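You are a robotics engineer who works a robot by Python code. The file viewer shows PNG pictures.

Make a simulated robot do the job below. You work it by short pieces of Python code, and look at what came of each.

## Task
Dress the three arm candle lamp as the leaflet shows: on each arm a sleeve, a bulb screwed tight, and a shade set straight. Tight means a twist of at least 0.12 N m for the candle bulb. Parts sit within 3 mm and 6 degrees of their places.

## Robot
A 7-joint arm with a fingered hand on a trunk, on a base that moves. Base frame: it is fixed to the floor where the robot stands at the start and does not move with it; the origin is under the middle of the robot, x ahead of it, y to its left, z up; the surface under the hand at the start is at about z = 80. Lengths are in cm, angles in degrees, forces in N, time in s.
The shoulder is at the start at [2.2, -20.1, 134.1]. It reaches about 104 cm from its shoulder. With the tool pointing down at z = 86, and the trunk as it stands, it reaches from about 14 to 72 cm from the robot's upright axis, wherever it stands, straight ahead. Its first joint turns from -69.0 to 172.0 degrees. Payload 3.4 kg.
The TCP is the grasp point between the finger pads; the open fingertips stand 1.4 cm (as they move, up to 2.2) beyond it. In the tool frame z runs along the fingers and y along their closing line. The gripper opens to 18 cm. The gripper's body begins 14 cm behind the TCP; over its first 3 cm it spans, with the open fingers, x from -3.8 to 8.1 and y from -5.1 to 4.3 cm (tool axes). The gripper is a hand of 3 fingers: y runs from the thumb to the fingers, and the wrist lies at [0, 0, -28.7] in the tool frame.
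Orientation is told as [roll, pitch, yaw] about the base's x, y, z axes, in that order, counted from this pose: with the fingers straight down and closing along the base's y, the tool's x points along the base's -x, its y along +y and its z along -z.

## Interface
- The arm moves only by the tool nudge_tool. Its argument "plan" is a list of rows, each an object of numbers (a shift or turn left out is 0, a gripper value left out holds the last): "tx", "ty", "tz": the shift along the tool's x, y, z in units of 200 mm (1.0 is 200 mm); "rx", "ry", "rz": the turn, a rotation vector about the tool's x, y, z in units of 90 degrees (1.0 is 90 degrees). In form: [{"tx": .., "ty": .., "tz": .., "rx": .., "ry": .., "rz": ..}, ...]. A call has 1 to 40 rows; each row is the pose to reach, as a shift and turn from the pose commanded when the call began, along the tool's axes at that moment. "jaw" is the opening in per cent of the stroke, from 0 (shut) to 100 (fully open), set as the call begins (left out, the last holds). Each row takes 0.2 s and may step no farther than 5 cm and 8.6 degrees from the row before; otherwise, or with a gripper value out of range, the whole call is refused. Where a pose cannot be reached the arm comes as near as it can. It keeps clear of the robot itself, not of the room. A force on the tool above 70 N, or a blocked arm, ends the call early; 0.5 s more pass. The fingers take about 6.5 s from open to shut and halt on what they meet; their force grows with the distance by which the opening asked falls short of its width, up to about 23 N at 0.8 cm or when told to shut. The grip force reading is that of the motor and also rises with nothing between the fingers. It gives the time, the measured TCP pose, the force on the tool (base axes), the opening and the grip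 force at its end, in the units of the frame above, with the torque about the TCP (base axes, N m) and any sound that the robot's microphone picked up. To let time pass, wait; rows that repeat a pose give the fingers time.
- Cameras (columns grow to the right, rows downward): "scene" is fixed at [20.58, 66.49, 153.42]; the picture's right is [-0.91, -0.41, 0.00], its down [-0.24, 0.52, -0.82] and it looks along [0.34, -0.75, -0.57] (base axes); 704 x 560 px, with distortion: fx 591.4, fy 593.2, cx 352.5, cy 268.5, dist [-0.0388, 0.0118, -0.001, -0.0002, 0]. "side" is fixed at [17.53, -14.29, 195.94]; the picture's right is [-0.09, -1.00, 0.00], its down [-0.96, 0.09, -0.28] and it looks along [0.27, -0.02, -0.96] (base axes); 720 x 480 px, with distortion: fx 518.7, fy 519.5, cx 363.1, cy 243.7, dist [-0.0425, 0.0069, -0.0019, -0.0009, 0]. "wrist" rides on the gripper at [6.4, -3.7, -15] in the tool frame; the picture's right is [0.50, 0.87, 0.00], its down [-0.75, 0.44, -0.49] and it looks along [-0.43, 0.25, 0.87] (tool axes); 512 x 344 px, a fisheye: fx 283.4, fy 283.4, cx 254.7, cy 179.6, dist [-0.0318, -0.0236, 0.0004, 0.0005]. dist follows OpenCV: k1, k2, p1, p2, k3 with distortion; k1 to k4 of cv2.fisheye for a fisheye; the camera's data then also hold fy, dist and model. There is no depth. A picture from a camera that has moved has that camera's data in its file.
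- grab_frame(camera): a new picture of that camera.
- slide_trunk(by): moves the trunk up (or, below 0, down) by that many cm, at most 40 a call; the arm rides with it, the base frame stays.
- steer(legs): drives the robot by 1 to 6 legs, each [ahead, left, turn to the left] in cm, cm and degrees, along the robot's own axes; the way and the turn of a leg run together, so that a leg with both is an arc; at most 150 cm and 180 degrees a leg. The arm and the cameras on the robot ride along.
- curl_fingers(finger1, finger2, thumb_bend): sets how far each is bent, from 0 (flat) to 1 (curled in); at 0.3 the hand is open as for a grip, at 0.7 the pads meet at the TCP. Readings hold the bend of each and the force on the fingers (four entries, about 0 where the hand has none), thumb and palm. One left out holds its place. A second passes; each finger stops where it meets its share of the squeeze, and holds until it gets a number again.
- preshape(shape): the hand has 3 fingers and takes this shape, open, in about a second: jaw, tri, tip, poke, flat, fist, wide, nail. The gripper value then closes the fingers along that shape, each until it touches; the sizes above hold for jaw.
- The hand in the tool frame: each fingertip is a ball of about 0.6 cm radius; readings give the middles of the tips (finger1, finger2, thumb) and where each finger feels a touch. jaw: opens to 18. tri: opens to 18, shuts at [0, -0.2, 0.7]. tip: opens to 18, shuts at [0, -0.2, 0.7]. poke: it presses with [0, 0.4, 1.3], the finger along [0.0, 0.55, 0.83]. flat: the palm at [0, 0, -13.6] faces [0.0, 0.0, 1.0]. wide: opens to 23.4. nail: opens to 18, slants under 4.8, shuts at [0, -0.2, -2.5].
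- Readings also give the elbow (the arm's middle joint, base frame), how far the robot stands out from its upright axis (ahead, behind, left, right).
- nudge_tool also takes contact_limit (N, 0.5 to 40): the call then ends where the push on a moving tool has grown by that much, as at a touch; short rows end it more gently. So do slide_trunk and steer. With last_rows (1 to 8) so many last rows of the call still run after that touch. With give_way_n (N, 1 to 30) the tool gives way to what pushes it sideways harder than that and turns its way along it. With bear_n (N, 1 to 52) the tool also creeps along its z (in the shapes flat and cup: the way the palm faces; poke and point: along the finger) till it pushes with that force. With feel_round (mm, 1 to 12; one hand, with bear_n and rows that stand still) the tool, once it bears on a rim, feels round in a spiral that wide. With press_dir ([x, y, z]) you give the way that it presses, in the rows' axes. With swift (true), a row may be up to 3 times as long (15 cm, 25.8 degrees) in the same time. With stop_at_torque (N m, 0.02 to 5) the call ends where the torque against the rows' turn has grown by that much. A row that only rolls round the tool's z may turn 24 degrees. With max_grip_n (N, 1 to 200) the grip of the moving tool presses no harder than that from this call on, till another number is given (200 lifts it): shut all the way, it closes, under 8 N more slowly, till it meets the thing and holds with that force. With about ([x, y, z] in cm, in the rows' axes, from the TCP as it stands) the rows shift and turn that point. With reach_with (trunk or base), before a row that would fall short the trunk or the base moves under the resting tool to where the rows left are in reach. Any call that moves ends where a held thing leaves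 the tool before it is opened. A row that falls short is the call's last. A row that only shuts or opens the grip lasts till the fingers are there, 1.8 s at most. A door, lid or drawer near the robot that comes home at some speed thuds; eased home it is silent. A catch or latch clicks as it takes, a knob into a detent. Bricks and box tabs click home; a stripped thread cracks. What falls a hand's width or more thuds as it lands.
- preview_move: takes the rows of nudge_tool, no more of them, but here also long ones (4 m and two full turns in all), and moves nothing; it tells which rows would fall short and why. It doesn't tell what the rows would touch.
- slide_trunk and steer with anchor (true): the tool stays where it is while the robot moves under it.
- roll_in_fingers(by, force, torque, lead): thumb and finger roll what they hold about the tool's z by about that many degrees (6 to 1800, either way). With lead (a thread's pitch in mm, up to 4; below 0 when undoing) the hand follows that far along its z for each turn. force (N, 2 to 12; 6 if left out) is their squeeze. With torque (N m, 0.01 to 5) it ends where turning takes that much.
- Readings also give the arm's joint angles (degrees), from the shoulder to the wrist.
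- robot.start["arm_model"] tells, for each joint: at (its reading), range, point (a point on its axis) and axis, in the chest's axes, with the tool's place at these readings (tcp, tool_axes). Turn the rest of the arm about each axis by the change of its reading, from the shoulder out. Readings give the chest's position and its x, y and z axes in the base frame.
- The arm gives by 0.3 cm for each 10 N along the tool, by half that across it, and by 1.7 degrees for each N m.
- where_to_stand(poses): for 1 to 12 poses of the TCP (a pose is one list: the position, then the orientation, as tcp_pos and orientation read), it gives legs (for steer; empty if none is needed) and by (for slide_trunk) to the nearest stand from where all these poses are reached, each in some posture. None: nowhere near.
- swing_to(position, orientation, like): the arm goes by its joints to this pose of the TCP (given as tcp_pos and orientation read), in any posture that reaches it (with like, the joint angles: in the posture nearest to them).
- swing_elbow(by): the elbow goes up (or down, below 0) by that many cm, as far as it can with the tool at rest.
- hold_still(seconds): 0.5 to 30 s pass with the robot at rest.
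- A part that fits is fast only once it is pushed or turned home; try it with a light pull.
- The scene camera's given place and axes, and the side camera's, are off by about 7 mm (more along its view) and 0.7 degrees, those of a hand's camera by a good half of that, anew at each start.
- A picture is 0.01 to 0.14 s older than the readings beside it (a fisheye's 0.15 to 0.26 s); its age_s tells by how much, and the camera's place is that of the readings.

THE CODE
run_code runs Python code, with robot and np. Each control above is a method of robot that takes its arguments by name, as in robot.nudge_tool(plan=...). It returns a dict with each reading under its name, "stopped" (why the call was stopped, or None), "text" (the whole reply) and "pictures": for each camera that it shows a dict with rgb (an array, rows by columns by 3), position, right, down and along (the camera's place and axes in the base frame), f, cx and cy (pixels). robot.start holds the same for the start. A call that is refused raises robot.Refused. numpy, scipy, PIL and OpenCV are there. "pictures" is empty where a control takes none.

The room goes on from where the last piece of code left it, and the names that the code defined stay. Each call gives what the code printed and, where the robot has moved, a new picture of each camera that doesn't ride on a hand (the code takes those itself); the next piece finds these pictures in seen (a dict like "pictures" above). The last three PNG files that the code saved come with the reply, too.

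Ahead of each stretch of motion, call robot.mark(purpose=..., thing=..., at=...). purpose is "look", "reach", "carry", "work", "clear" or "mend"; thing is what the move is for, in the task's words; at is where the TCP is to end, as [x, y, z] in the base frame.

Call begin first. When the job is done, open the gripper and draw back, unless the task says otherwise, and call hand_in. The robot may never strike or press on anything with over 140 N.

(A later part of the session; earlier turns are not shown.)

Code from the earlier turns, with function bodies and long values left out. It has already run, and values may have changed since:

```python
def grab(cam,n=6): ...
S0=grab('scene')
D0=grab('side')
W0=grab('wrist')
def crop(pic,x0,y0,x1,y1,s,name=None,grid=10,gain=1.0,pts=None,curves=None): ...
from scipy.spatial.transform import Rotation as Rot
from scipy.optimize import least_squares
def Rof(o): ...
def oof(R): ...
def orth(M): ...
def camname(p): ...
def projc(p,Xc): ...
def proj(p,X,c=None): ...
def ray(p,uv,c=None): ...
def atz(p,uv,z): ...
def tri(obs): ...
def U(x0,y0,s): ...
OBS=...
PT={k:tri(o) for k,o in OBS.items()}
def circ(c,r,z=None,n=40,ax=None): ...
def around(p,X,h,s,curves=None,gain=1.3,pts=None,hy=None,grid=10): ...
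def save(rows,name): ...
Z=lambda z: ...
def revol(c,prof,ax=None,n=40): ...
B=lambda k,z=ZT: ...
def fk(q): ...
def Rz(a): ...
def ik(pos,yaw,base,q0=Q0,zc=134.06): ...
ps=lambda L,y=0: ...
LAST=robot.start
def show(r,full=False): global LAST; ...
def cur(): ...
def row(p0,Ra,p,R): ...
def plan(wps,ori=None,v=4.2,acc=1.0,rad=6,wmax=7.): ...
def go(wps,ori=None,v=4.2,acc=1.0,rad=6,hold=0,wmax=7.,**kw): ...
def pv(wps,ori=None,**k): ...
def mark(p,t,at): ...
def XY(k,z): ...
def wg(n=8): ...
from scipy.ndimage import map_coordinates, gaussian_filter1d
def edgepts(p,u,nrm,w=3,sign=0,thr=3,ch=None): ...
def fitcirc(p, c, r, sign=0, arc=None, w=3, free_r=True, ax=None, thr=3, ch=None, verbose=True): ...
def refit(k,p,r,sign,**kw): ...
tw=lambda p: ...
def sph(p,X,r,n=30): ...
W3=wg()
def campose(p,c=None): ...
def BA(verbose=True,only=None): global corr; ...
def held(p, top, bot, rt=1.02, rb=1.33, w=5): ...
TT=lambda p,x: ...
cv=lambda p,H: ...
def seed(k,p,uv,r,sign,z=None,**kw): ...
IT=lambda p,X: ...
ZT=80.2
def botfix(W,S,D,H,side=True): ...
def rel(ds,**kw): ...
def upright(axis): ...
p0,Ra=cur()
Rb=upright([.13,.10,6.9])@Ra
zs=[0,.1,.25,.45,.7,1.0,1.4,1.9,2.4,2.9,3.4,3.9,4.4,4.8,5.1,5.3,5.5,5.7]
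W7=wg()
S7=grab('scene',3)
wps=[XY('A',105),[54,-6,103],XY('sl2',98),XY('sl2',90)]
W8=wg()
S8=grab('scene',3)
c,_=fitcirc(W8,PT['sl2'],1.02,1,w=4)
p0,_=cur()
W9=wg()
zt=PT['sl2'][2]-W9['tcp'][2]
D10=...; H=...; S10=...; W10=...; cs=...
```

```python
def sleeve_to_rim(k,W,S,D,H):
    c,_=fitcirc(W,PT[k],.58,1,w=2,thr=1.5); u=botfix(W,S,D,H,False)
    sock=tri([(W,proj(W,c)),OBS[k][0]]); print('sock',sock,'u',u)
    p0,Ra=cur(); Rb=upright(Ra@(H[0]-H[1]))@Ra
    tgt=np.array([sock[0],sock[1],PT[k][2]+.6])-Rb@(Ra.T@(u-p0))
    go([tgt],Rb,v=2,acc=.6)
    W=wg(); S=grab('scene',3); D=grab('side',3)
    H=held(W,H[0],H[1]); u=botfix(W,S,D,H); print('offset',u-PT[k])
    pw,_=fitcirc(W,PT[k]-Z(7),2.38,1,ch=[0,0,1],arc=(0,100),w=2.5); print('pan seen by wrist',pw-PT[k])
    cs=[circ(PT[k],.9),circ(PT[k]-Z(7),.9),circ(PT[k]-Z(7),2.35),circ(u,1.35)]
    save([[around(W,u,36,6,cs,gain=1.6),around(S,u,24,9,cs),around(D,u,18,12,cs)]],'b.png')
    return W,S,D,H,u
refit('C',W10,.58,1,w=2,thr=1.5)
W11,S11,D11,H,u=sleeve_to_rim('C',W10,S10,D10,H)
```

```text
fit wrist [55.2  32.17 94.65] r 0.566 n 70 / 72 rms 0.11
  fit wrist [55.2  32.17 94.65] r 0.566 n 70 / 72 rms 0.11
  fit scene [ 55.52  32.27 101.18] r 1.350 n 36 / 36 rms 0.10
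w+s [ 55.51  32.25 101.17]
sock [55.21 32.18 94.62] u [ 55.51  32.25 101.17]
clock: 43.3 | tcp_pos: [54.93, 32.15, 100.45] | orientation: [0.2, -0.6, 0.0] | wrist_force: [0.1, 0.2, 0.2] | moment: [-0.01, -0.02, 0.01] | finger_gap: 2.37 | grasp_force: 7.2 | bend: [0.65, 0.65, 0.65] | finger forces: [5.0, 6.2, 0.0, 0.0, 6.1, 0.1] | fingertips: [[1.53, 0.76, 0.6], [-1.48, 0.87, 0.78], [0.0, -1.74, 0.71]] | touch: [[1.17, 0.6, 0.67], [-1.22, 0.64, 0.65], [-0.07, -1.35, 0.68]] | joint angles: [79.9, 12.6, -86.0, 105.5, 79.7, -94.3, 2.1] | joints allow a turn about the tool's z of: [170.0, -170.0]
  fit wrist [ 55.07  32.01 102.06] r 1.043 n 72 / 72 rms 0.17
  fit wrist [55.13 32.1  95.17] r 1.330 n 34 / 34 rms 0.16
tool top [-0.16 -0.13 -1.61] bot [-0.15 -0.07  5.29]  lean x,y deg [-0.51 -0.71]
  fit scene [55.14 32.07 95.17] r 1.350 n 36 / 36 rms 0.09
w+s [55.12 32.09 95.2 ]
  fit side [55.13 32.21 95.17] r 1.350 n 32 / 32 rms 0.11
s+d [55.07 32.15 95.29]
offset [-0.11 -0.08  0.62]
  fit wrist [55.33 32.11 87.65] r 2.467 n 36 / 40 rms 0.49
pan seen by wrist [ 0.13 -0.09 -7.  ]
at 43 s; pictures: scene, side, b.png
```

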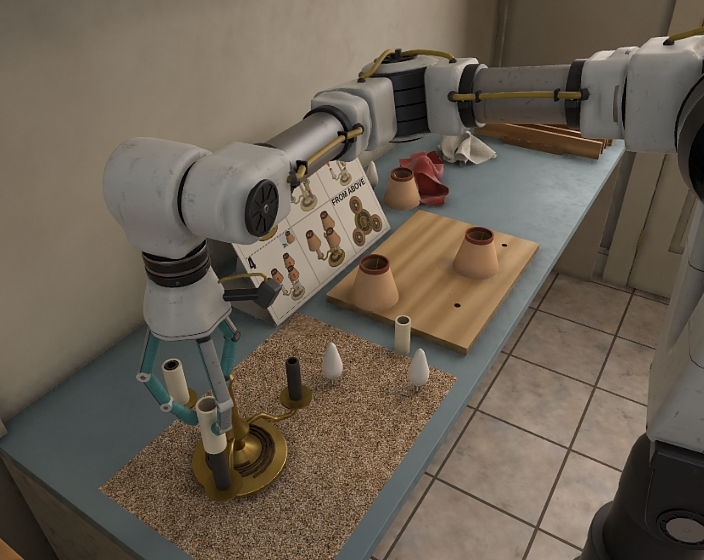

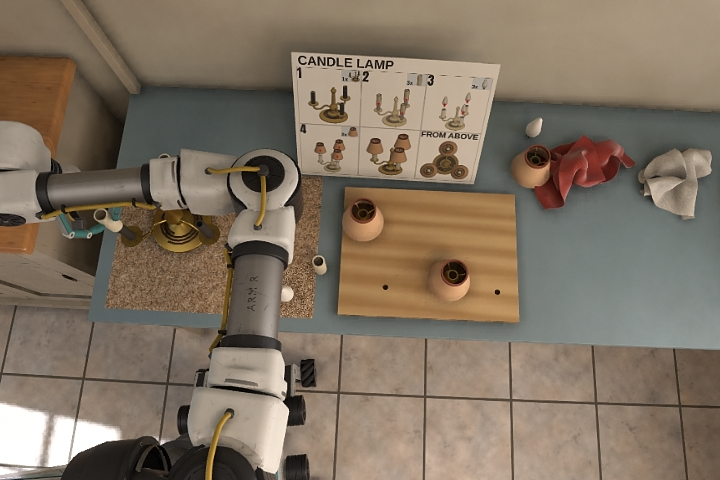

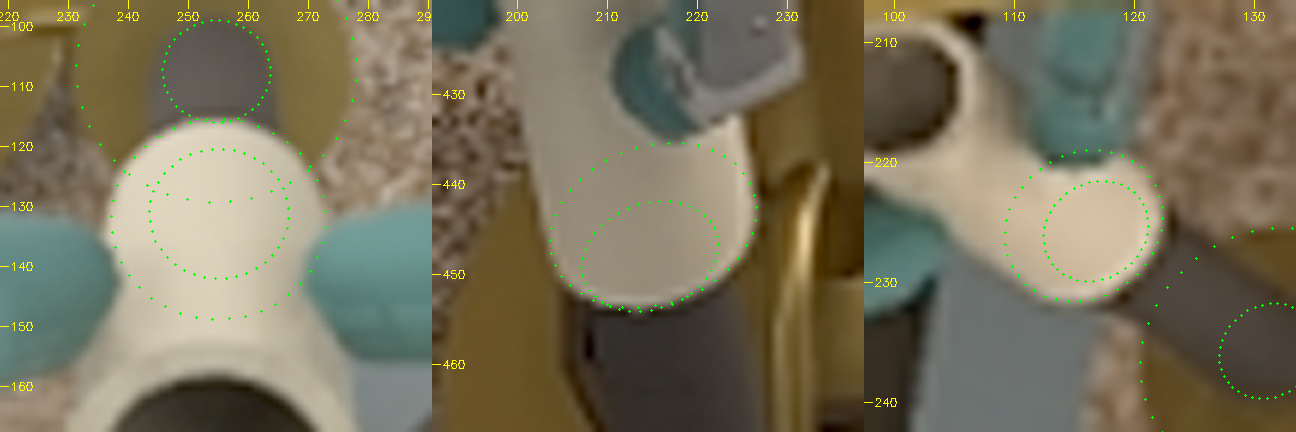

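```python
def slide(k,dx,dy,depth):
    zs=[.05,.2,.45,.7,1.0,1.4,1.8,2.2,2.6]+list(np.arange(3.1,depth-.7,.5))+[depth-.55,depth-.35,depth-.17,depth]
    r=rel([[dx,dy,-z] for z in zs],contact_limit=5)
    W=wg(); S=grab('scene',3); cs=[circ(PT[k],.9),circ(PT[k]-Z(7),1.35),circ(PT[k]-Z(7),2.35)]
    save([[around(W,W['tcp'],50,6,cs,gain=1.6),around(S,PT[k]-Z(2),40,7.5,cs)]],'b.png'); return W,S
W12,S12=slide('C',.13,.06,7.85)
```

```text
clock: 48.1 | tcp_pos: [54.99, 32.31, 92.88] | orientation: [0.3, -0.8, 0.0] | wrist_force: [-0.1, 1.3, 4.0] | moment: [-0.03, -0.02, 0.0] | finger_gap: 2.29 | grasp_force: 7.9 | bend: [0.65, 0.65, 0.65] | finger forces: [6.3, 8.0, 0.1, 0.1, 7.7, 0.0] | fingertips: [[1.53, 0.76, 0.6], [-1.6, 0.91, 0.76], [0.07, -1.57, 0.71]] | touch: [[1.08, 0.57, 0.64], [-1.28, 0.58, 0.62], [-0.09, -1.16, 0.7]] | joint angles: [74.0, 12.1, -90.9, 102.2, 72.5, -89.1, 0.2] | joints allow a turn about the tool's z of: [180.0, -170.0]
at 48 s; pictures: scene, side, b.png
```

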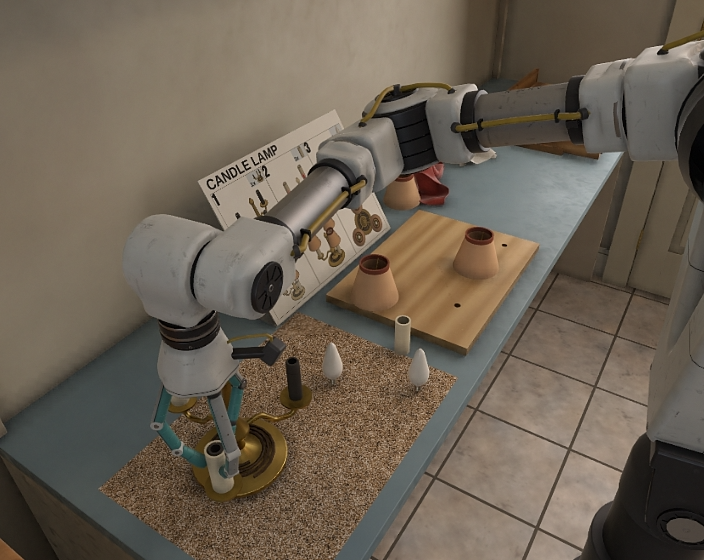

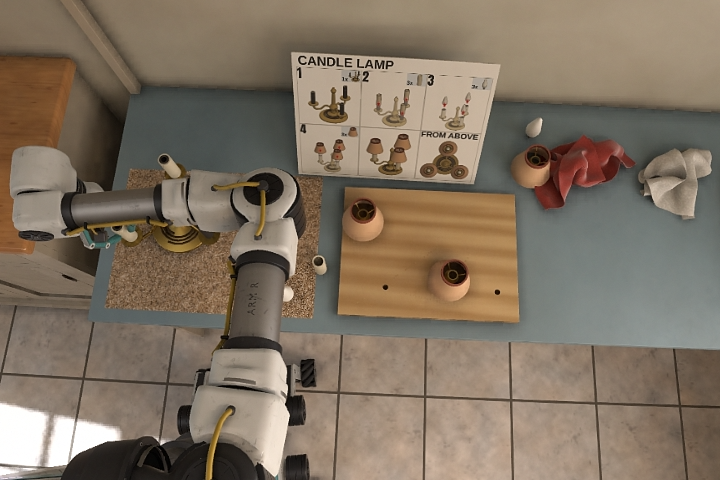

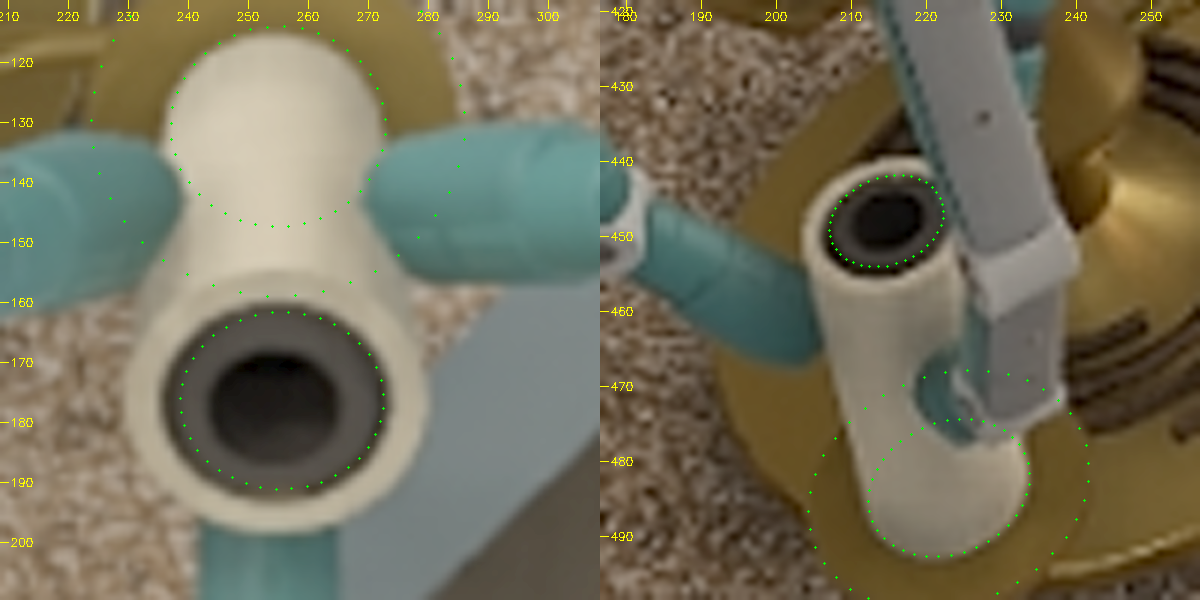

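```python
refit('C',W12,.58,1,w=2.5,thr=1.5)
mark('clear','sleeve',XY('C',104))
show(robot.nudge_tool(plan=[{}],jaw=25))
mark('reach','sleeve',XY('sl1',85.4))
wps=[XY('C',104.5),XY('sl1',101),XY('sl1',90)]
go(wps,[0,0,0],v=4.6,acc=1.1)
W13=wg(); S13=grab('scene',3); D13=grab('side',3)
c,_=fitcirc(W13,PT['sl1'],1.02,1,w=5); print(IT(W13,c),c-W13['tcp'])
crop(W13,0,0,512,344,2,'a.png',grid=20,pts=proj(W13,np.array([PT[k] for k in['b1','b2','sh1','bFL','matFR']])),curves=[proj(W13,circ(c,1.02)),proj(W13,circ(c,1.35,ZT))]);
```

```text
fit wrist [55.29 32.17 94.65] r 0.591 n 72 / 72 rms 0.12
clock: 49.3 | tcp_pos: [55.11, 32.11, 92.61] | orientation: [0.2, -0.7, 0.0] | wrist_force: [0.2, -0.5, -0.4] | mean force: [0.25, 0.14, 1.35] | moment: [0.01, -0.01, 0.01] | finger_gap: 4.53 | grasp_force: 0.1 | bend: [0.61, 0.6, 0.6] | finger forces: [0.0, 0.0, 0.0, 0.0, 0.0, 0.0] | fingertips: [[2.35, 1.43, 0.7], [-2.41, 1.42, 0.74], [0.01, -2.74, 0.73]] | joint angles: [73.9, 12.1, -91.0, 102.1, 72.4, -89.0, 0.2] | joints allow a turn about the tool's z of: [180.0, -170.0]
clock: 53.2 | tcp_pos: [45.97, -7.83, 89.86] | orientation: [0.0, -0.2, 0.0] | wrist_force: [-0.1, -0.2, 0.0] | moment: [-0.02, 0.01, -0.02] | finger_gap: 4.54 | grasp_force: 0.0 | bend: [0.61, 0.6, 0.6] | finger forces: [0.1, 0.0, 0.1, 0.0, 0.0, 0.0] | fingertips: [[2.35, 1.43, 0.7], [-2.41, 1.42, 0.74], [0.01, -2.74, 0.73]] | joint angles: [64.7, 71.8, -89.8, 132.9, 66.9, -78.2, -26.6] | joints allow a turn about the tool's z of: [200.0, -140.0]
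  fit wrist [45.96 -7.92 87.07] r 1.024 n 72 / 72 rms 0.17
[ 0.02 -0.09  2.79] [-0.01 -0.09 -2.79]
at 53 s; pictures: scene, side, a.png
```

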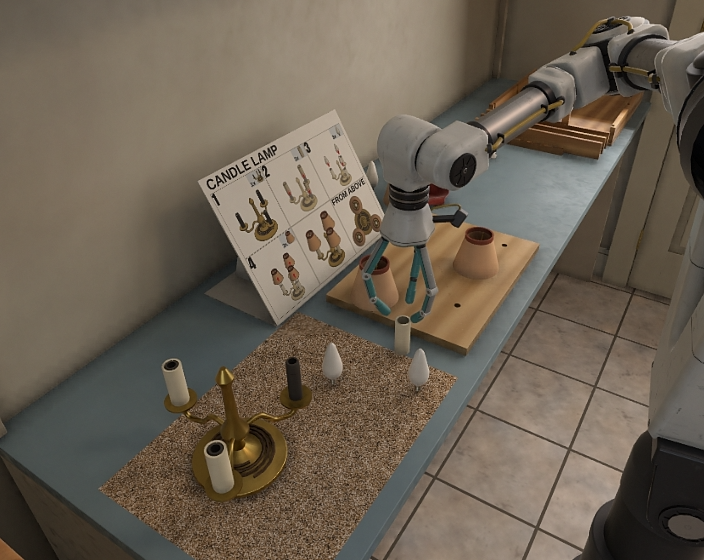

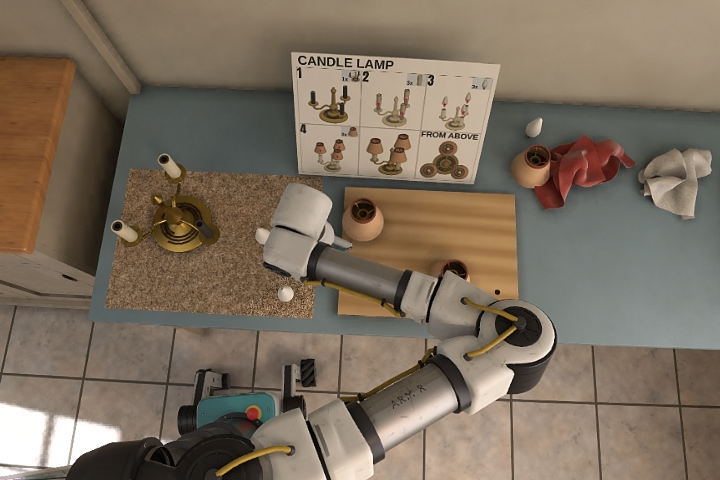

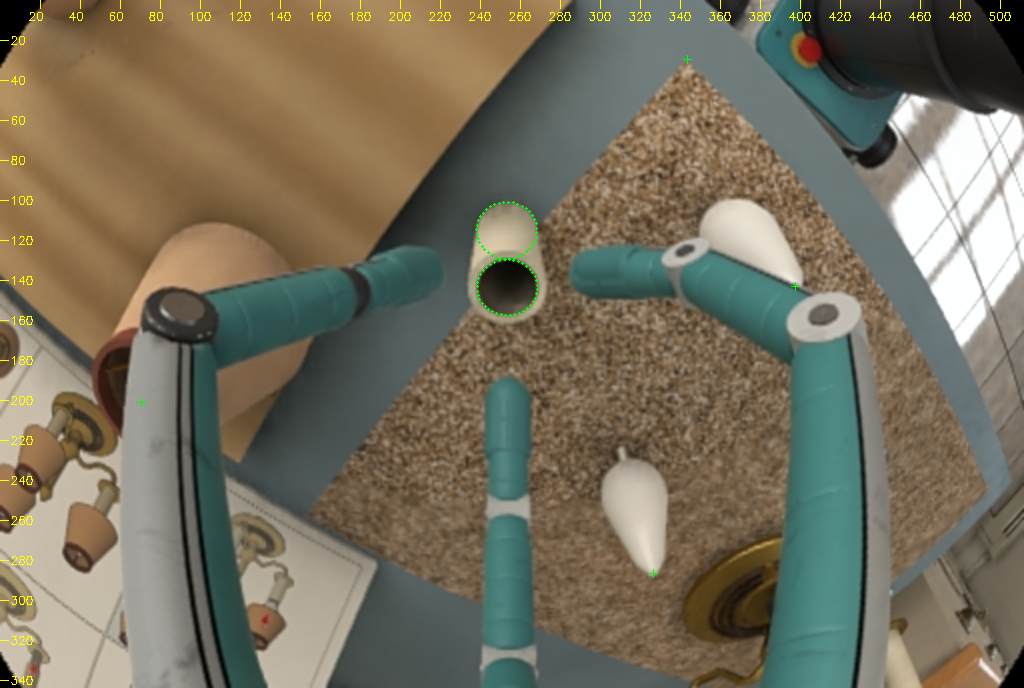

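```python
refit('sl1',W13,1.02,1,w=4)
p0,_=cur()
go([[p0[0]-.02,p0[1]-.13,85.35]],[0,0,0],v=1.6,acc=.6,jaw=20)
show(robot.nudge_tool(plan=[{}],jaw=0,max_grip_n=8))
W14=wg(16); zt=PT['sl1'][2]-W14['tcp'][2]; H=held(W14,[-.05,.12,-zt],[-.05,.1,6.9-zt])
if 1.9<LAST['finger_gap']<2.7 and LAST['grasp_force']>4:
    mark('carry','sleeve',XY('B',92.7))
    go([[p0[0],p0[1],99],XY('B',107.5)-[1,3,0],XY('B',106.5)],[0,0,0],v=4.2,acc=1.0)
    W15=wg(); S15=grab('scene',3); D15=grab('side',3)
    H=held(W15,H[0],H[1]); u=botfix(W15,S15,D15,H,False)
    k='B'; cs=[circ(PT[k],.58),circ(PT[k]-Z(7),.9),circ(PT[k]-Z(7),2.35),circ(u,1.35)]
    save([[around(W15,u,50,6,cs,gain=1.6),around(S15,u,60,5,cs)]],'b.png')
save([[around(p,PT['b1']-Z(4.4),30,10,hy=45) for p in(W13,W14)]],'c.png')
```

```text
fit wrist [45.96 -7.92 87.07] r 1.024 n 72 / 72 rms 0.17
clock: 54.7 | tcp_pos: [45.98, -7.99, 85.38] | orientation: [0.1, 0.0, 0.0] | wrist_force: [0.2, 0.6, 1.2] | moment: [-0.01, 0.01, 0.03] | finger_gap: 3.56 | grasp_force: 0.0 | bend: [0.62, 0.62, 0.62] | finger forces: [0.0, 0.1, 0.0, 0.1, 0.0, 0.0] | fingertips: [[2.19, 1.23, 0.7], [-2.14, 1.17, 0.66], [0.02, -2.39, 0.67]] | joint angles: [60.4, 69.7, -91.8, 129.0, 62.1, -74.1, -26.6] | joints allow a turn about the tool's z of: [200.0, -140.0]
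clock: 56.0 | tcp_pos: [45.99, -8.0, 85.37] | orientation: [0.1, -0.1, 0.0] | wrist_force: [0.8, 0.1, 0.6] | mean force: [0.36, 0.14, 0.13] | moment: [0.01, -0.02, 0.01] | finger_gap: 2.3 | grasp_force: 7.6 | bend: [0.65, 0.65, 0.65] | finger forces: [7.2, 7.5, 0.0, 0.1, 8.2, 0.1] | fingertips: [[1.48, 0.91, 0.68], [-1.42, 1.04, 0.72], [-0.07, -1.64, 0.68]] | touch: [[1.19, 0.65, 0.72], [-1.21, 0.71, 0.66], [-0.01, -1.15, 0.74]] | joint angles: [60.3, 69.8, -91.9, 129.0, 62.0, -74.1, -26.6] | joints allow a turn about the tool's z of: [200.0, -140.0]
  fit wrist [46.   -7.83 87.07] r 1.034 n 72 / 72 rms 0.17
  fit wrist [45.95 -7.96 80.17] r 1.330 n 34 / 34 rms 0.22
tool top [-0.01  0.17 -1.7 ] bot [0.05 0.03 5.2 ]  lean x,y deg [0.36 1.09]
clock: 59.1 | tcp_pos: [54.15, 15.05, 106.42] | orientation: [0.1, 0.0, -0.1] | wrist_force: [-1.2, -0.5, -0.3] | moment: [-0.03, -0.04, -0.02] | finger_gap: 2.3 | grasp_force: 7.8 | bend: [0.65, 0.65, 0.65] | finger forces: [7.1, 7.4, 0.0, 0.1, 8.0, 0.0] | fingertips: [[1.48, 0.91, 0.68], [-1.42, 1.04, 0.72], [-0.07, -1.64, 0.68]] | touch: [[1.21, 0.66, 0.69], [-1.22, 0.73, 0.74], [0.01, -1.15, 0.66]] | joint angles: [83.1, 36.3, -79.6, 121.9, 88.0, -98.5, -5.1] | joints allow a turn about the tool's z of: [180.0, -160.0]
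  fit wrist [ 54.21  15.29 108.12] r 1.044 n 72 / 72 rms 0.15
  fit wrist [ 54.15  15.12 101.22] r 1.330 n 29 / 34 rms 0.18
tool top [-0.06  0.24 -1.7 ] bot [0.   0.06 5.2 ]  lean x,y deg [0.53 1.43]
  fit scene [ 54.22  14.97 101.22] r 1.350 n 35 / 36 rms 0.19
w+s [ 54.12  15.1  101.35]
at 59 s; pictures: scene, side, b.png, c.png
```

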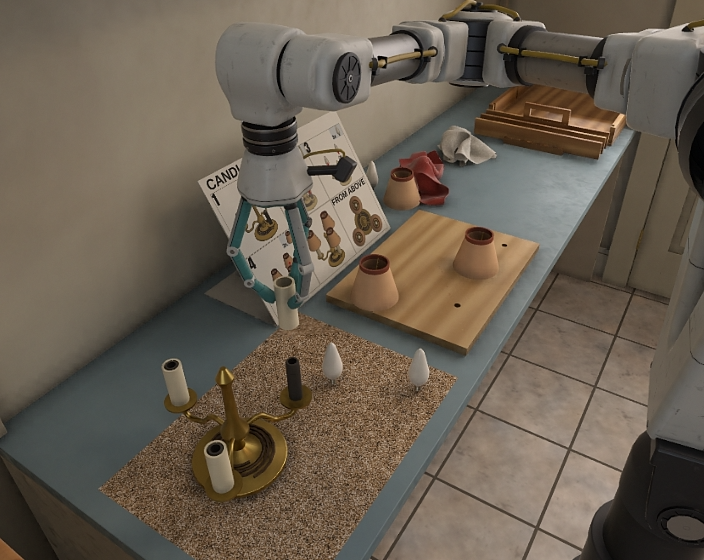

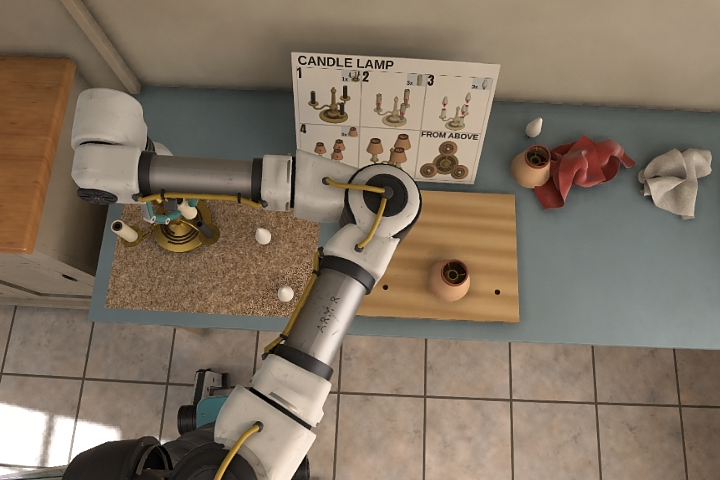

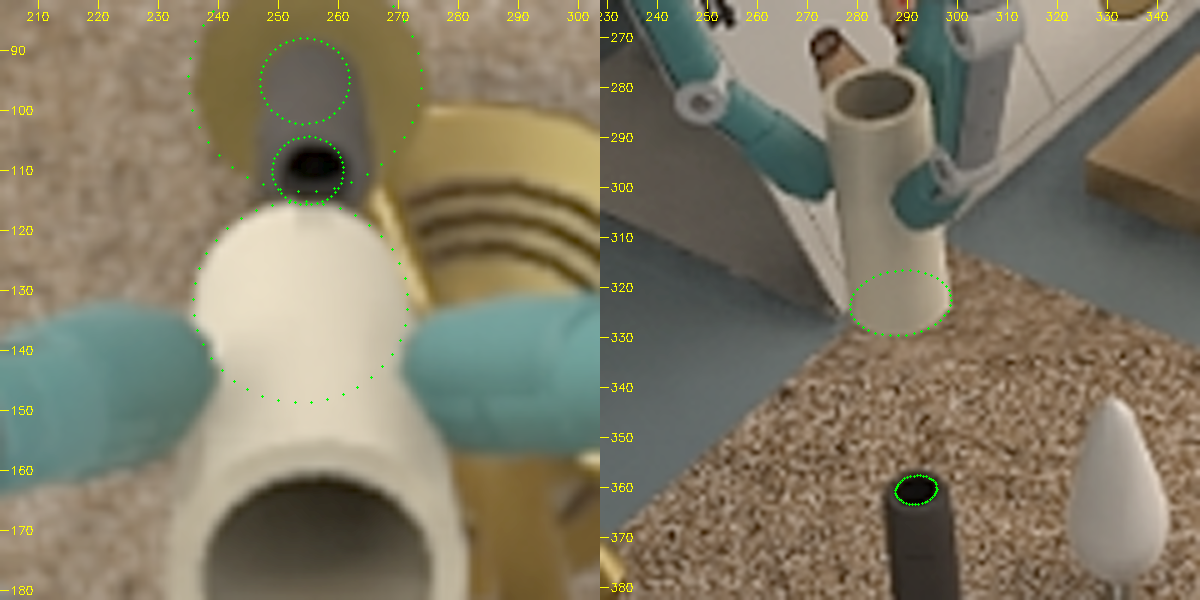

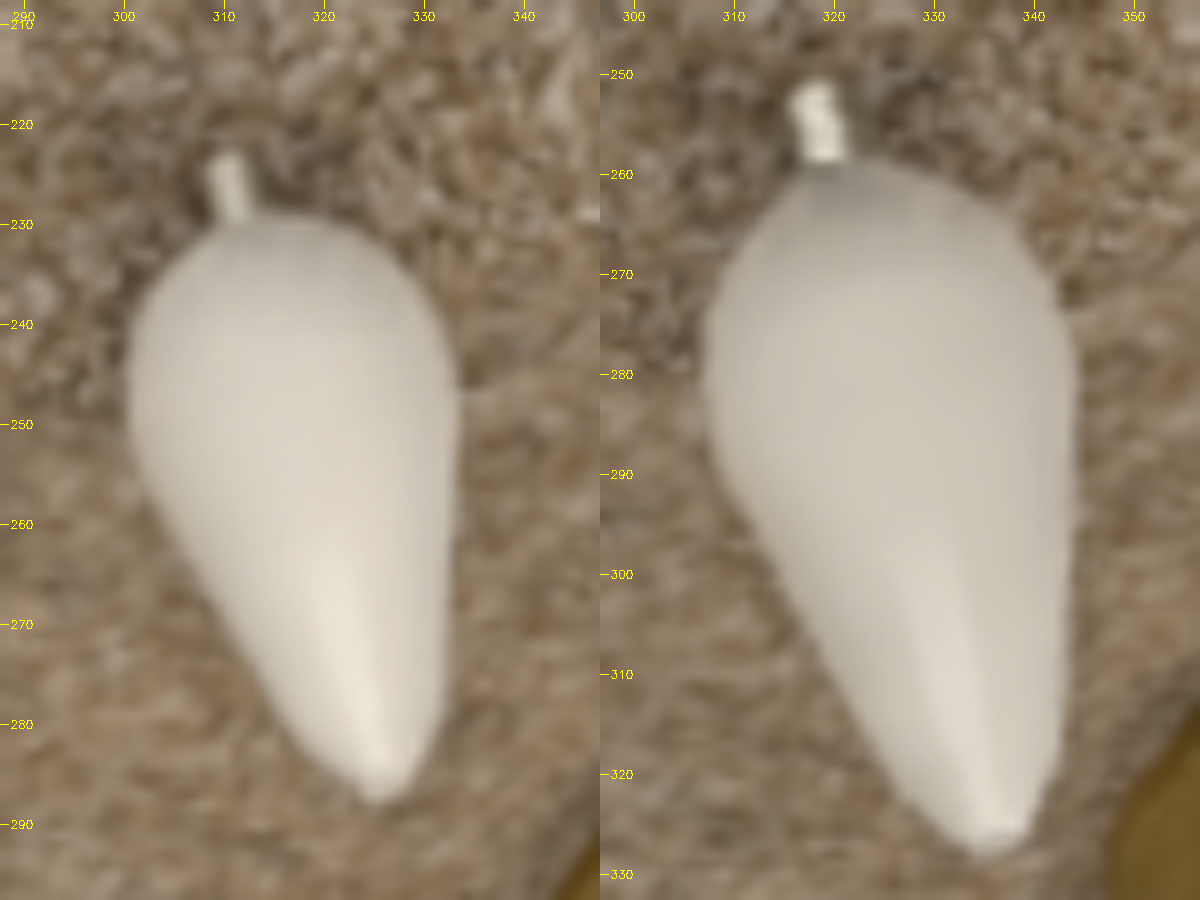

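```python
k='B'
c,_=fitcirc(W15,atz(W15,(256.2,110),PT[k][2]),.57,1,w=1.5,thr=1.5,arc=(0,110),free_r=False); OBS['B'].append((W15,proj(W15,c)))
sock=tri([(W15,proj(W15,c)),OBS[k][0]]); print(sock,u)
ct,_=fitcirc(S15,TT(W15,H[0]),1.02,1,w=2); t=tri([(S15,proj(S15,ct)),(W15,proj(W15,TT(W15,H[0])))]); print(t-u)
assert np.linalg.norm(sock-PT[k])<.3
p0,Ra=cur(); Rb=upright(t-u)@Ra
go([np.array([sock[0],sock[1],PT[k][2]+.6])-Rb@(Ra.T@(u-p0))],Rb,v=2,acc=.6)
W16=wg(); S16=grab('scene',3); D16=grab('side',3)
H=held(W16,H[0],H[1]); u=botfix(W16,S16,D16,H); print('offset',u-PT[k])
cs=[circ(PT[k],.9),circ(PT[k]-Z(7),.9),circ(PT[k]-Z(7),2.35),circ(u,1.35)]
save([[around(W16,u,36,6,cs,gain=1.6),around(S16,u,24,9,cs),around(D16,u,18,12,cs)]],'b.png')
```

```text
fit wrist [54.14 15.42 94.66] r 0.570 n 44 / 44 rms 0.14
[54.07 15.38 94.81] [ 54.12  15.1  101.35]
  fit scene [ 54.29  15.08 108.12] r 1.045 n 72 / 72 rms 0.15
[0.04 0.15 6.91]
clock: 61.0 | tcp_pos: [54.03, 15.32, 100.55] | orientation: [1.2, -0.3, 0.1] | wrist_force: [0.4, -1.0, 0.1] | moment: [0.0, 0.01, -0.01] | finger_gap: 2.4 | grasp_force: 8.0 | bend: [0.65, 0.65, 0.65] | finger forces: [6.7, 7.0, 0.0, 0.0, 7.5, 0.0] | fingertips: [[1.48, 0.91, 0.68], [-1.5, 0.9, 0.72], [0.04, -1.65, 0.67]] | touch: [[1.21, 0.62, 0.69], [-1.19, 0.68, 0.74], [0.01, -1.29, 0.75]] | joint angles: [77.2, 37.1, -83.0, 122.0, 80.2, -93.6, -6.3] | joints allow a turn about the tool's z of: [180.0, -160.0]
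  fit wrist [ 54.08  15.31 102.26] r 1.025 n 72 / 72 rms 0.14
  fit wrist [54.09 15.36 95.36] r 1.330 n 34 / 34 rms 0.18
tool top [-0.06  0.02 -1.71] bot [-0.03 -0.06  5.19]  lean x,y deg [-0.04 -0.46]
  fit scene [54.1  15.51 95.36] r 1.350 n 35 / 36 rms 0.44
w+s [54.15 15.4  95.23]
  fit side [54.07 15.35 95.36] r 1.350 n 32 / 32 rms 0.22
s+d [54.15 15.4  95.23]
offset [0.03 0.13 0.57]
at 61 s; pictures: scene, side, b.png
```

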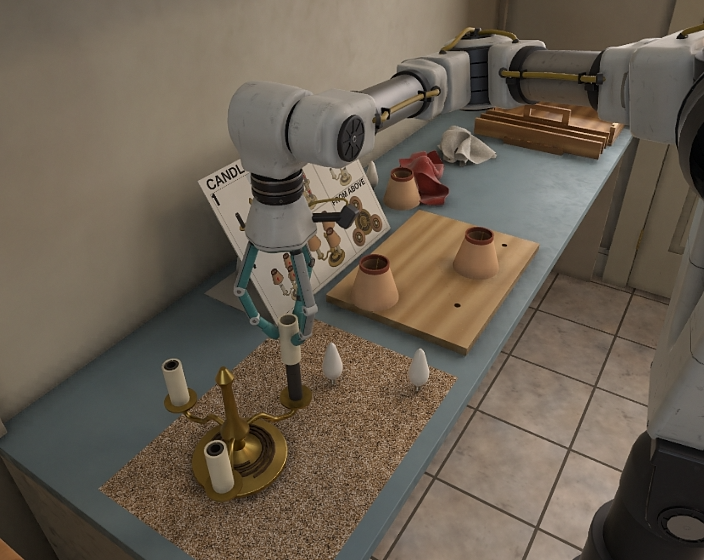

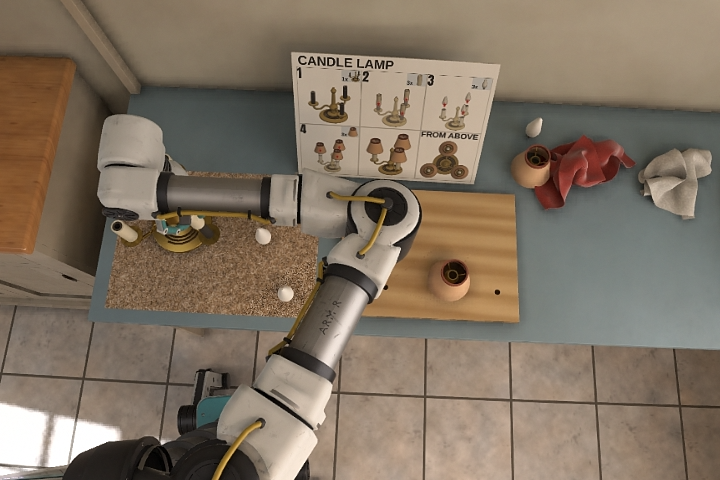

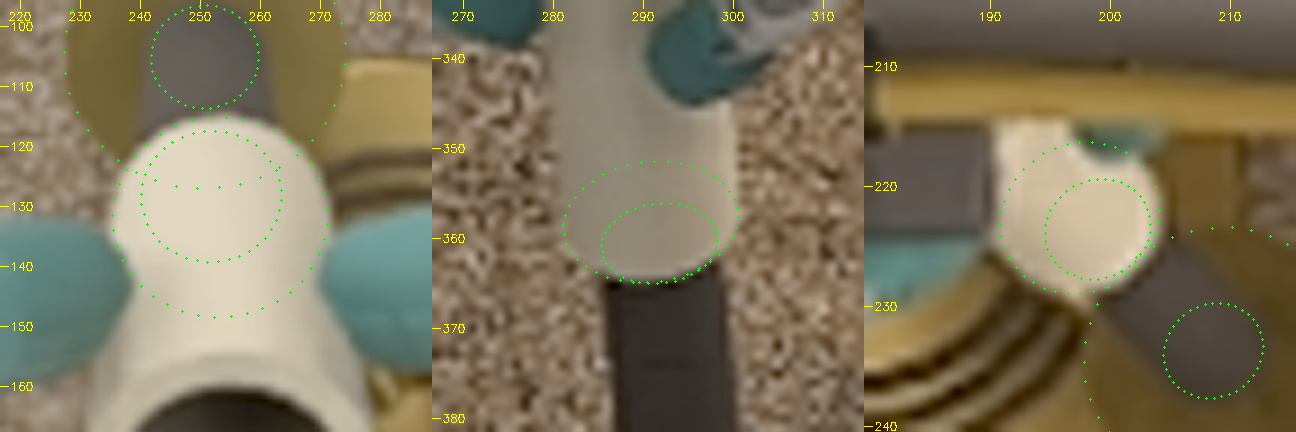

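```python
W17,S17=slide('B',-.02,-.12,7.85)
```

```text
clock: 65.7 | tcp_pos: [54.02, 15.28, 92.7] | orientation: [1.3, -0.5, 0.0] | wrist_force: [0.3, 0.5, 3.9] | moment: [-0.07, 0.04, -0.02] | finger_gap: 2.36 | grasp_force: 8.2 | bend: [0.65, 0.66, 0.65] | finger forces: [7.4, 7.8, 0.1, 0.1, 7.6, 0.0] | fingertips: [[1.42, 0.89, 0.71], [-1.39, 0.81, 0.62], [0.04, -1.65, 0.67]] | touch: [[1.16, 0.64, 0.67], [-1.09, 0.61, 0.56], [0.02, -1.3, 0.67]] | joint angles: [71.4, 36.7, -88.5, 119.0, 71.6, -87.6, -7.9] | joints allow a turn about the tool's z of: [190.0, -160.0]
at 66 s; pictures: scene, side, b.png
```

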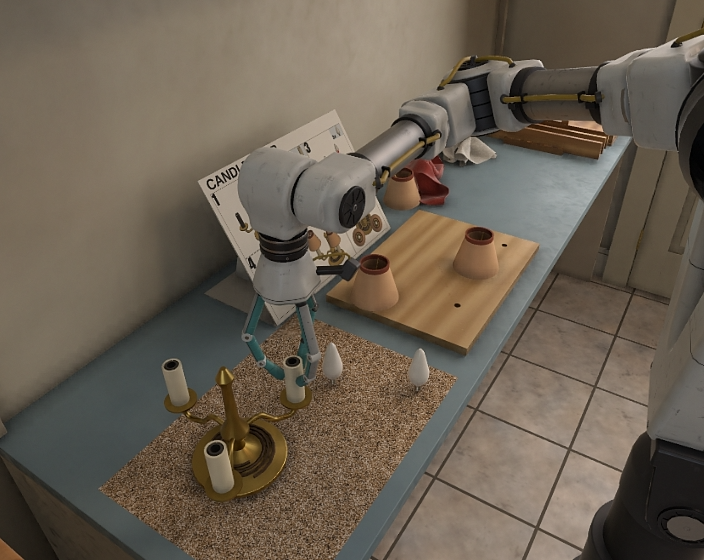

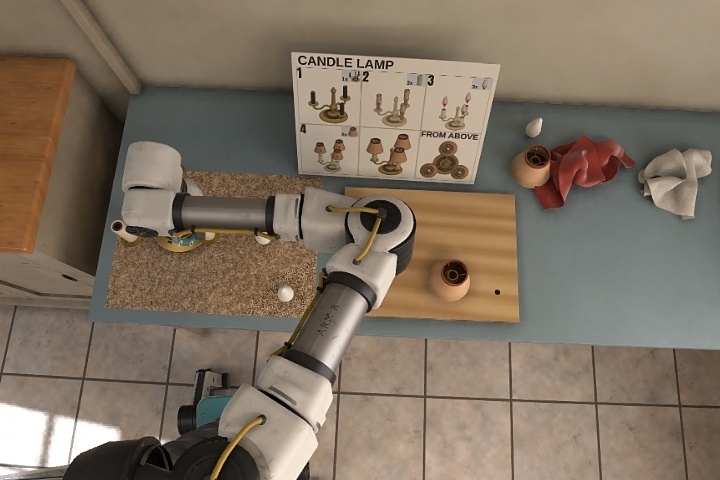

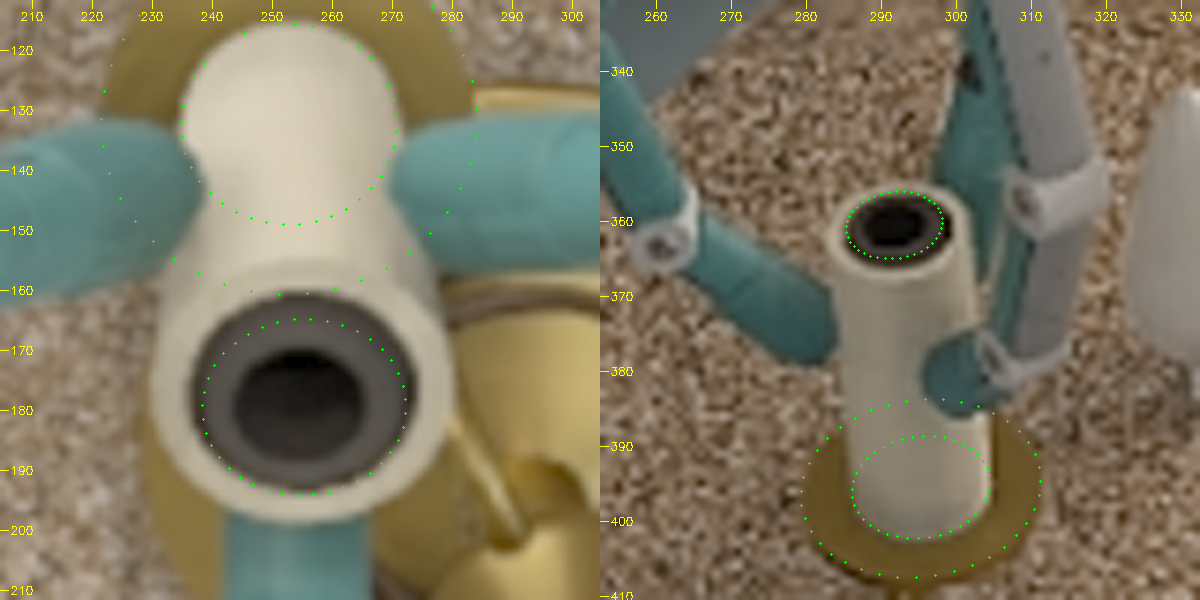

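```python
refit('B',W17,.58,1,w=2.5,thr=1.5)
BA(only=['A','B','C','b1','b2','b3'])
from scipy.spatial import ConvexHull
def mesh(c,ax,prof): return np.vstack(revol(c,prof,ax,n=48))
def outline(p,M,step=1.5):
    u=proj(p,M); h=u[ConvexHull(u).vertices]; h=np.vstack([h,h[:1]]); e=np.diff(h,axis=0); l=np.linalg.norm(e,axis=1); d=np.r_[0,np.cumsum(l)]
    s=np.arange(0,d[-1],step); i=np.minimum(np.searchsorted(d,s,side='right')-1,len(l)-1); q=h[i]+e[i]*((s-d[i])/l[i])[:,None]; n=np.stack([e[i,1],-e[i,0]],1)/l[i][:,None]
    return q,n*np.sign(((q-u.mean(0))*n).sum(1))[:,None]
def samp(p,q): return np.stack([map_coordinates(p['f32'][...,j],[q[:,1],q[:,0]],order=1,mode='nearest') for j in range(3)],1)
def teal(c): return (c[:,1]>1.25*c[:,0])
def bulb_edges(p,M,w):
    q,n=outline(p,M,1.5 if camname(p)=='wrist' else 1.); E,ok,m=edgepts(p,q,n,w,-1,3,ch=[.1,.2,.7])
    ci=samp(p,E-2*n); ok&=~teal(ci)&~teal(samp(p,E+2*n))&(ci[:,2]>.72*ci[:,0])&(ci[:,2]<1.08*ci[:,0])&(ci.mean(1)>85)
    return E[ok],n[ok]
def fitrev(pics,c,ax,prof,edges=bulb_edges,fixz=False,fixax=False,ws=(4,2.5,1.5,1.5),piv=3.3,zsig=None):
    x=np.r_[np.array(c,float)+piv*np.array(ax)/np.linalg.norm(ax),ax[0]/ax[2],ax[1]/ax[2]]; x0=x.copy()
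    def un(x): a=np.array([x[3],x[4],1]); a/=np.linalg.norm(a); return x[:3]-piv*a,a
    for w in ws:
        ED=[edges(p,mesh(*un(x),prof),w) for p in pics]
        def f(x):
            M=mesh(*un(x),prof); r=[(proj(p,M)@n.T).max(0)-(E*n).sum(1) for p,(E,n) in zip(pics,ED) if len(E)]
            r.append([(x[2]-x0[2])*(1e3 if fixz else (1/zsig if zsig else 0))]); r.append((x[3:]-x0[3:])*(1e4 if fixax else 0)); return np.concatenate(r)
        s=least_squares(f,x,loss='cauchy' if w<2 else 'soft_l1',f_scale=.4,x_scale=[1,1,1,.2,.2]); x=s.x
    c,a=un(x); print('  base',c,'pivot',x[:3],'lean',np.degrees(x[3:]),'n',[len(E) for E,n in ED],'med %.2f'%np.median(np.abs(s.fun)))
    return c,a,ED
HS=np.array([1.5,1.9,2.3,2.7,3.1,3.5,3.9,4.4,5,6,7,8.0,8.5,9.0]); RS=np.array([.6,1.1,1.4,1.6,1.7,1.72,1.68,1.6,1.47,1.2,.95,.7,.48,.2])
pics=[W13,W14,S0,W3]; x=np.r_[RS,np.zeros(8)]; c0=XY('b1',ZT)
for w in(3,2,1.5):
    Ms=lambda x:[mesh(c0+[x[14+2*i],x[15+2*i],0],None,list(zip(HS,x[:14]))) for i in range(4)]
    ED=[bulb_edges(p,M,w) for p,M in zip(pics,Ms(x))]
    def f(x): return np.concatenate([(proj(p,M)@n.T).max(0)-(E*n).sum(1) for p,M,(E,n) in zip(pics,Ms(x),ED)]+[(x[:14]-RS)*1.5,(x[14:].reshape(4,2)-x[14:].reshape(4,2).mean(0)).ravel()*15])
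    s=least_squares(f,x,loss='soft_l1',f_scale=.4); x=s.x
print(x[:14],x[14:],np.median(np.abs(s.fun))); BP=list(zip(HS,x[:14]))
save([[around(p,PT['b1']-Z(4.4),30,10,[M[::2],circ(c0,.55)],hy=45) for p,M in zip((W13,W14),Ms(x))]],'c.png')
BB={}
for k,pp in[('b1',[S0,D0,W13,W14]),('b2',[S0,D0,W13,W14]),('b3',[D0,W0,W3])]: BB[k]=fitrev(pp,XY(k,ZT),[0,0,1],BP,fixax=True,fixz=True)[0]
```

```text
fit wrist [54.1  15.21 94.66] r 0.589 n 72 / 72 rms 0.13
cost 30.8 [array([ 0.1 ,  0.99,  0.48, -0.01, -0.59,  0.59]), array([ 0.33, -0.23,  0.71,  0.07,  0.29,  0.15]), array([-0.14,  0.2 ,  0.14,  0.22,  0.56,  0.03])] sdw [0.05 0.05 0.07 0.12 0.12 0.1 ]
pose deltas [array([-0.04,  0.01,  0.  , -0.01, -0.05, -0.01]), array([-0.02, -0.07, -0.02,  0.14,  0.  ,  0.07]), array([ 0.01, -0.04, -0.01,  0.05,  0.01,  0.  ]), array([ 0.01,  0.01, -0.  , -0.02,  0.02, -0.  ])]
A [69.33 22.77 94.65] [0.08 0.06 0.11] [[0.1, -0.1], [-0.1, 0.1], [0.1, 0.1], [-0.0, 0.0]]
B [54.12 15.27 94.68] [0.06 0.05 0.1 ] [[0.0, 0.1], [0.0, -0.1], [-0.1, -0.1], [0.0, 0.0]]
C [55.22 32.19 94.66] [0.06 0.06 0.11] [[-0.0, -0.0], [0.1, -0.1], [0.0, -0.0], [0.0, 0.0], [0.0, -0.0]]
b3 [ 74.64 -61.58  89.12] [0.23 0.18 0.15] [[-0.1, -0.3], [-0.0, -0.4], [0.2, -0.1]]
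b1 [53.67  4.13 89.12] [0.12 0.14 0.15] [[-0.1, 0.1], [0.4, -0.4], [0.0, -0.5], [0.4, 0.2]]
b2 [40.21 -0.26 89.12] [0.14 0.17 0.15] [[0.4, -0.1], [-0.3, -0.5]]
[0.6  1.15 1.42 1.59 1.68 1.7  1.72 1.61 1.46 1.2  0.97 0.71 0.42 0.06] [ 0.04 -0.05  0.02 -0.01  0.06 -0.01  0.01 -0.06] 0.14040253958344806
  base [53.72  4.13 80.2 ] pivot [53.72  4.13 83.5 ] lean [-0.  0.] n [88, 52, 96, 113] med 0.17
  base [40.24 -0.15 80.2 ] pivot [40.24 -0.15 83.5 ] lean [-0.  0.] n [90, 47, 60, 92] med 0.28
  base [ 74.68 -61.63  80.2 ] pivot [ 74.68 -61.63  83.5 ] lean [-0. -0.] n [53, 37, 37] med 0.24
at 66 s; pictures: c.png
```

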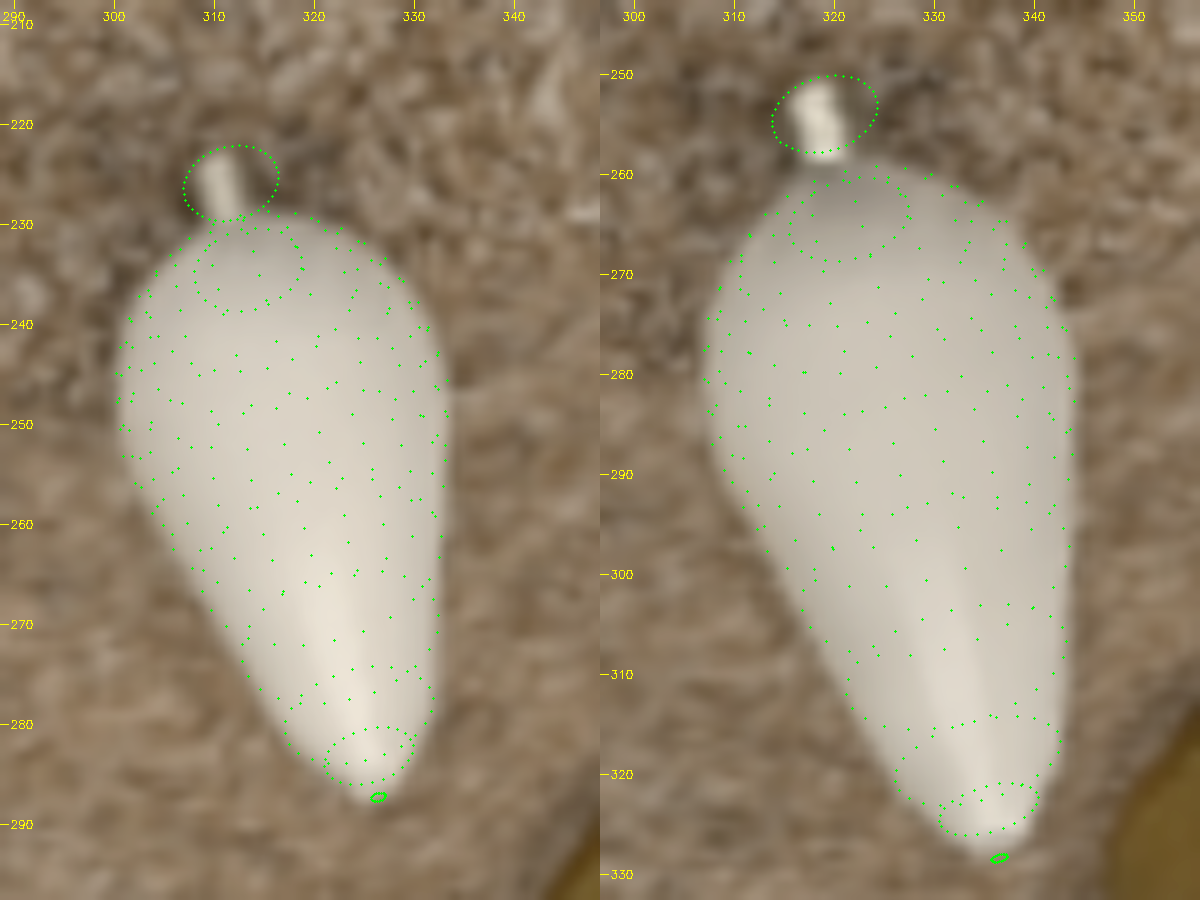

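```python
for k in BB: PT[k][:2]=BB[k][:2]
mark('clear','sleeve',XY('B',99))
show(robot.nudge_tool(plan=[{}],jaw=28))
mark('reach','bulb',XY('b1',84.35))
go([XY('B',99.5),XY('b1',99.5),XY('b1',89)],[0,0,0],v=3.2,acc=.8,rad=3)
W18=wg(); S18=grab('scene',3); D18=grab('side',3)
def showfit(pics,c,a,ED,prof,name='b.png',extra=[],hs=None):
    ims=[]
    for p,(E,n) in zip(pics,ED):
        h={'wrist':60,'scene':36,'side':20}[camname(p)] if hs is None else hs[camname(p)]; u=proj(p,c+a*4.2); Hh,Ww=p['rgb'].shape[:2]; hx=int(h*.8)
        x0=int(np.clip(u[0]-hx,0,Ww-2*hx)); y0=int(np.clip(u[1]-h,0,Hh-2*h))
        ims.append(crop(p,x0,y0,x0+2*hx,y0+2*h,270/h,None,gain=1.3,curves=[outline(p,mesh(c,a,prof),h/20)[0]]+[proj(p,e) for e in extra]))
    save([ims],name)
c,a,ED=fitrev([W18],BB['b1'],[0,0,1],BP,fixax=True,fixz=True); print(c-W18['tcp'])
c,a,ED=fitrev([W18,S18],BB['b1'],[0,0,1],BP); print(c-W18['tcp'])
showfit([W18,S18],c,a,ED,BP)
```

```text
clock: 68.0 | tcp_pos: [54.12, 15.25, 92.69] | orientation: [1.2, -0.4, 0.0] | wrist_force: [0.4, -0.1, 0.3] | mean force: [-0.31, 0.05, 0.71] | moment: [0.01, 0.0, -0.01] | finger_gap: 5.07 | grasp_force: 0.1 | bend: [0.59, 0.59, 0.59] | finger forces: [0.0, 0.0, 0.0, 0.0, 0.1, 0.0] | fingertips: [[2.76, 1.43, 0.73], [-2.68, 1.59, 0.75], [-0.04, -3.11, 0.67]] | joint angles: [71.5, 36.7, -88.5, 118.9, 71.7, -87.7, -8.0] | joints allow a turn about the tool's z of: [190.0, -160.0]
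clock: 70.8 | tcp_pos: [53.5, 4.09, 88.94] | orientation: [0.4, 0.1, 0.0] | wrist_force: [-0.9, 0.3, 0.1] | moment: [0.01, 0.0, -0.01] | finger_gap: 5.07 | grasp_force: 0.1 | bend: [0.59, 0.59, 0.59] | finger forces: [0.0, 0.1, 0.0, 0.0, 0.1, 0.0] | fingertips: [[2.76, 1.43, 0.73], [-2.68, 1.59, 0.75], [-0.04, -3.11, 0.67]] | joint angles: [67.0, 50.1, -88.8, 120.6, 68.5, -83.4, -18.5] | joints allow a turn about the tool's z of: [210.0, -150.0]
  base [53.6   4.16 80.2 ] pivot [53.6   4.16 83.5 ] lean [-0. -0.] n [104] med 0.16
[ 0.1   0.07 -8.74]
  base [53.64  4.18 80.15] pivot [53.63  4.17 83.45] lean [-0.13 -0.09] n [102, 78] med 0.24
[ 0.14  0.09 -8.79]
at 71 s; pictures: scene, side, b.png
```

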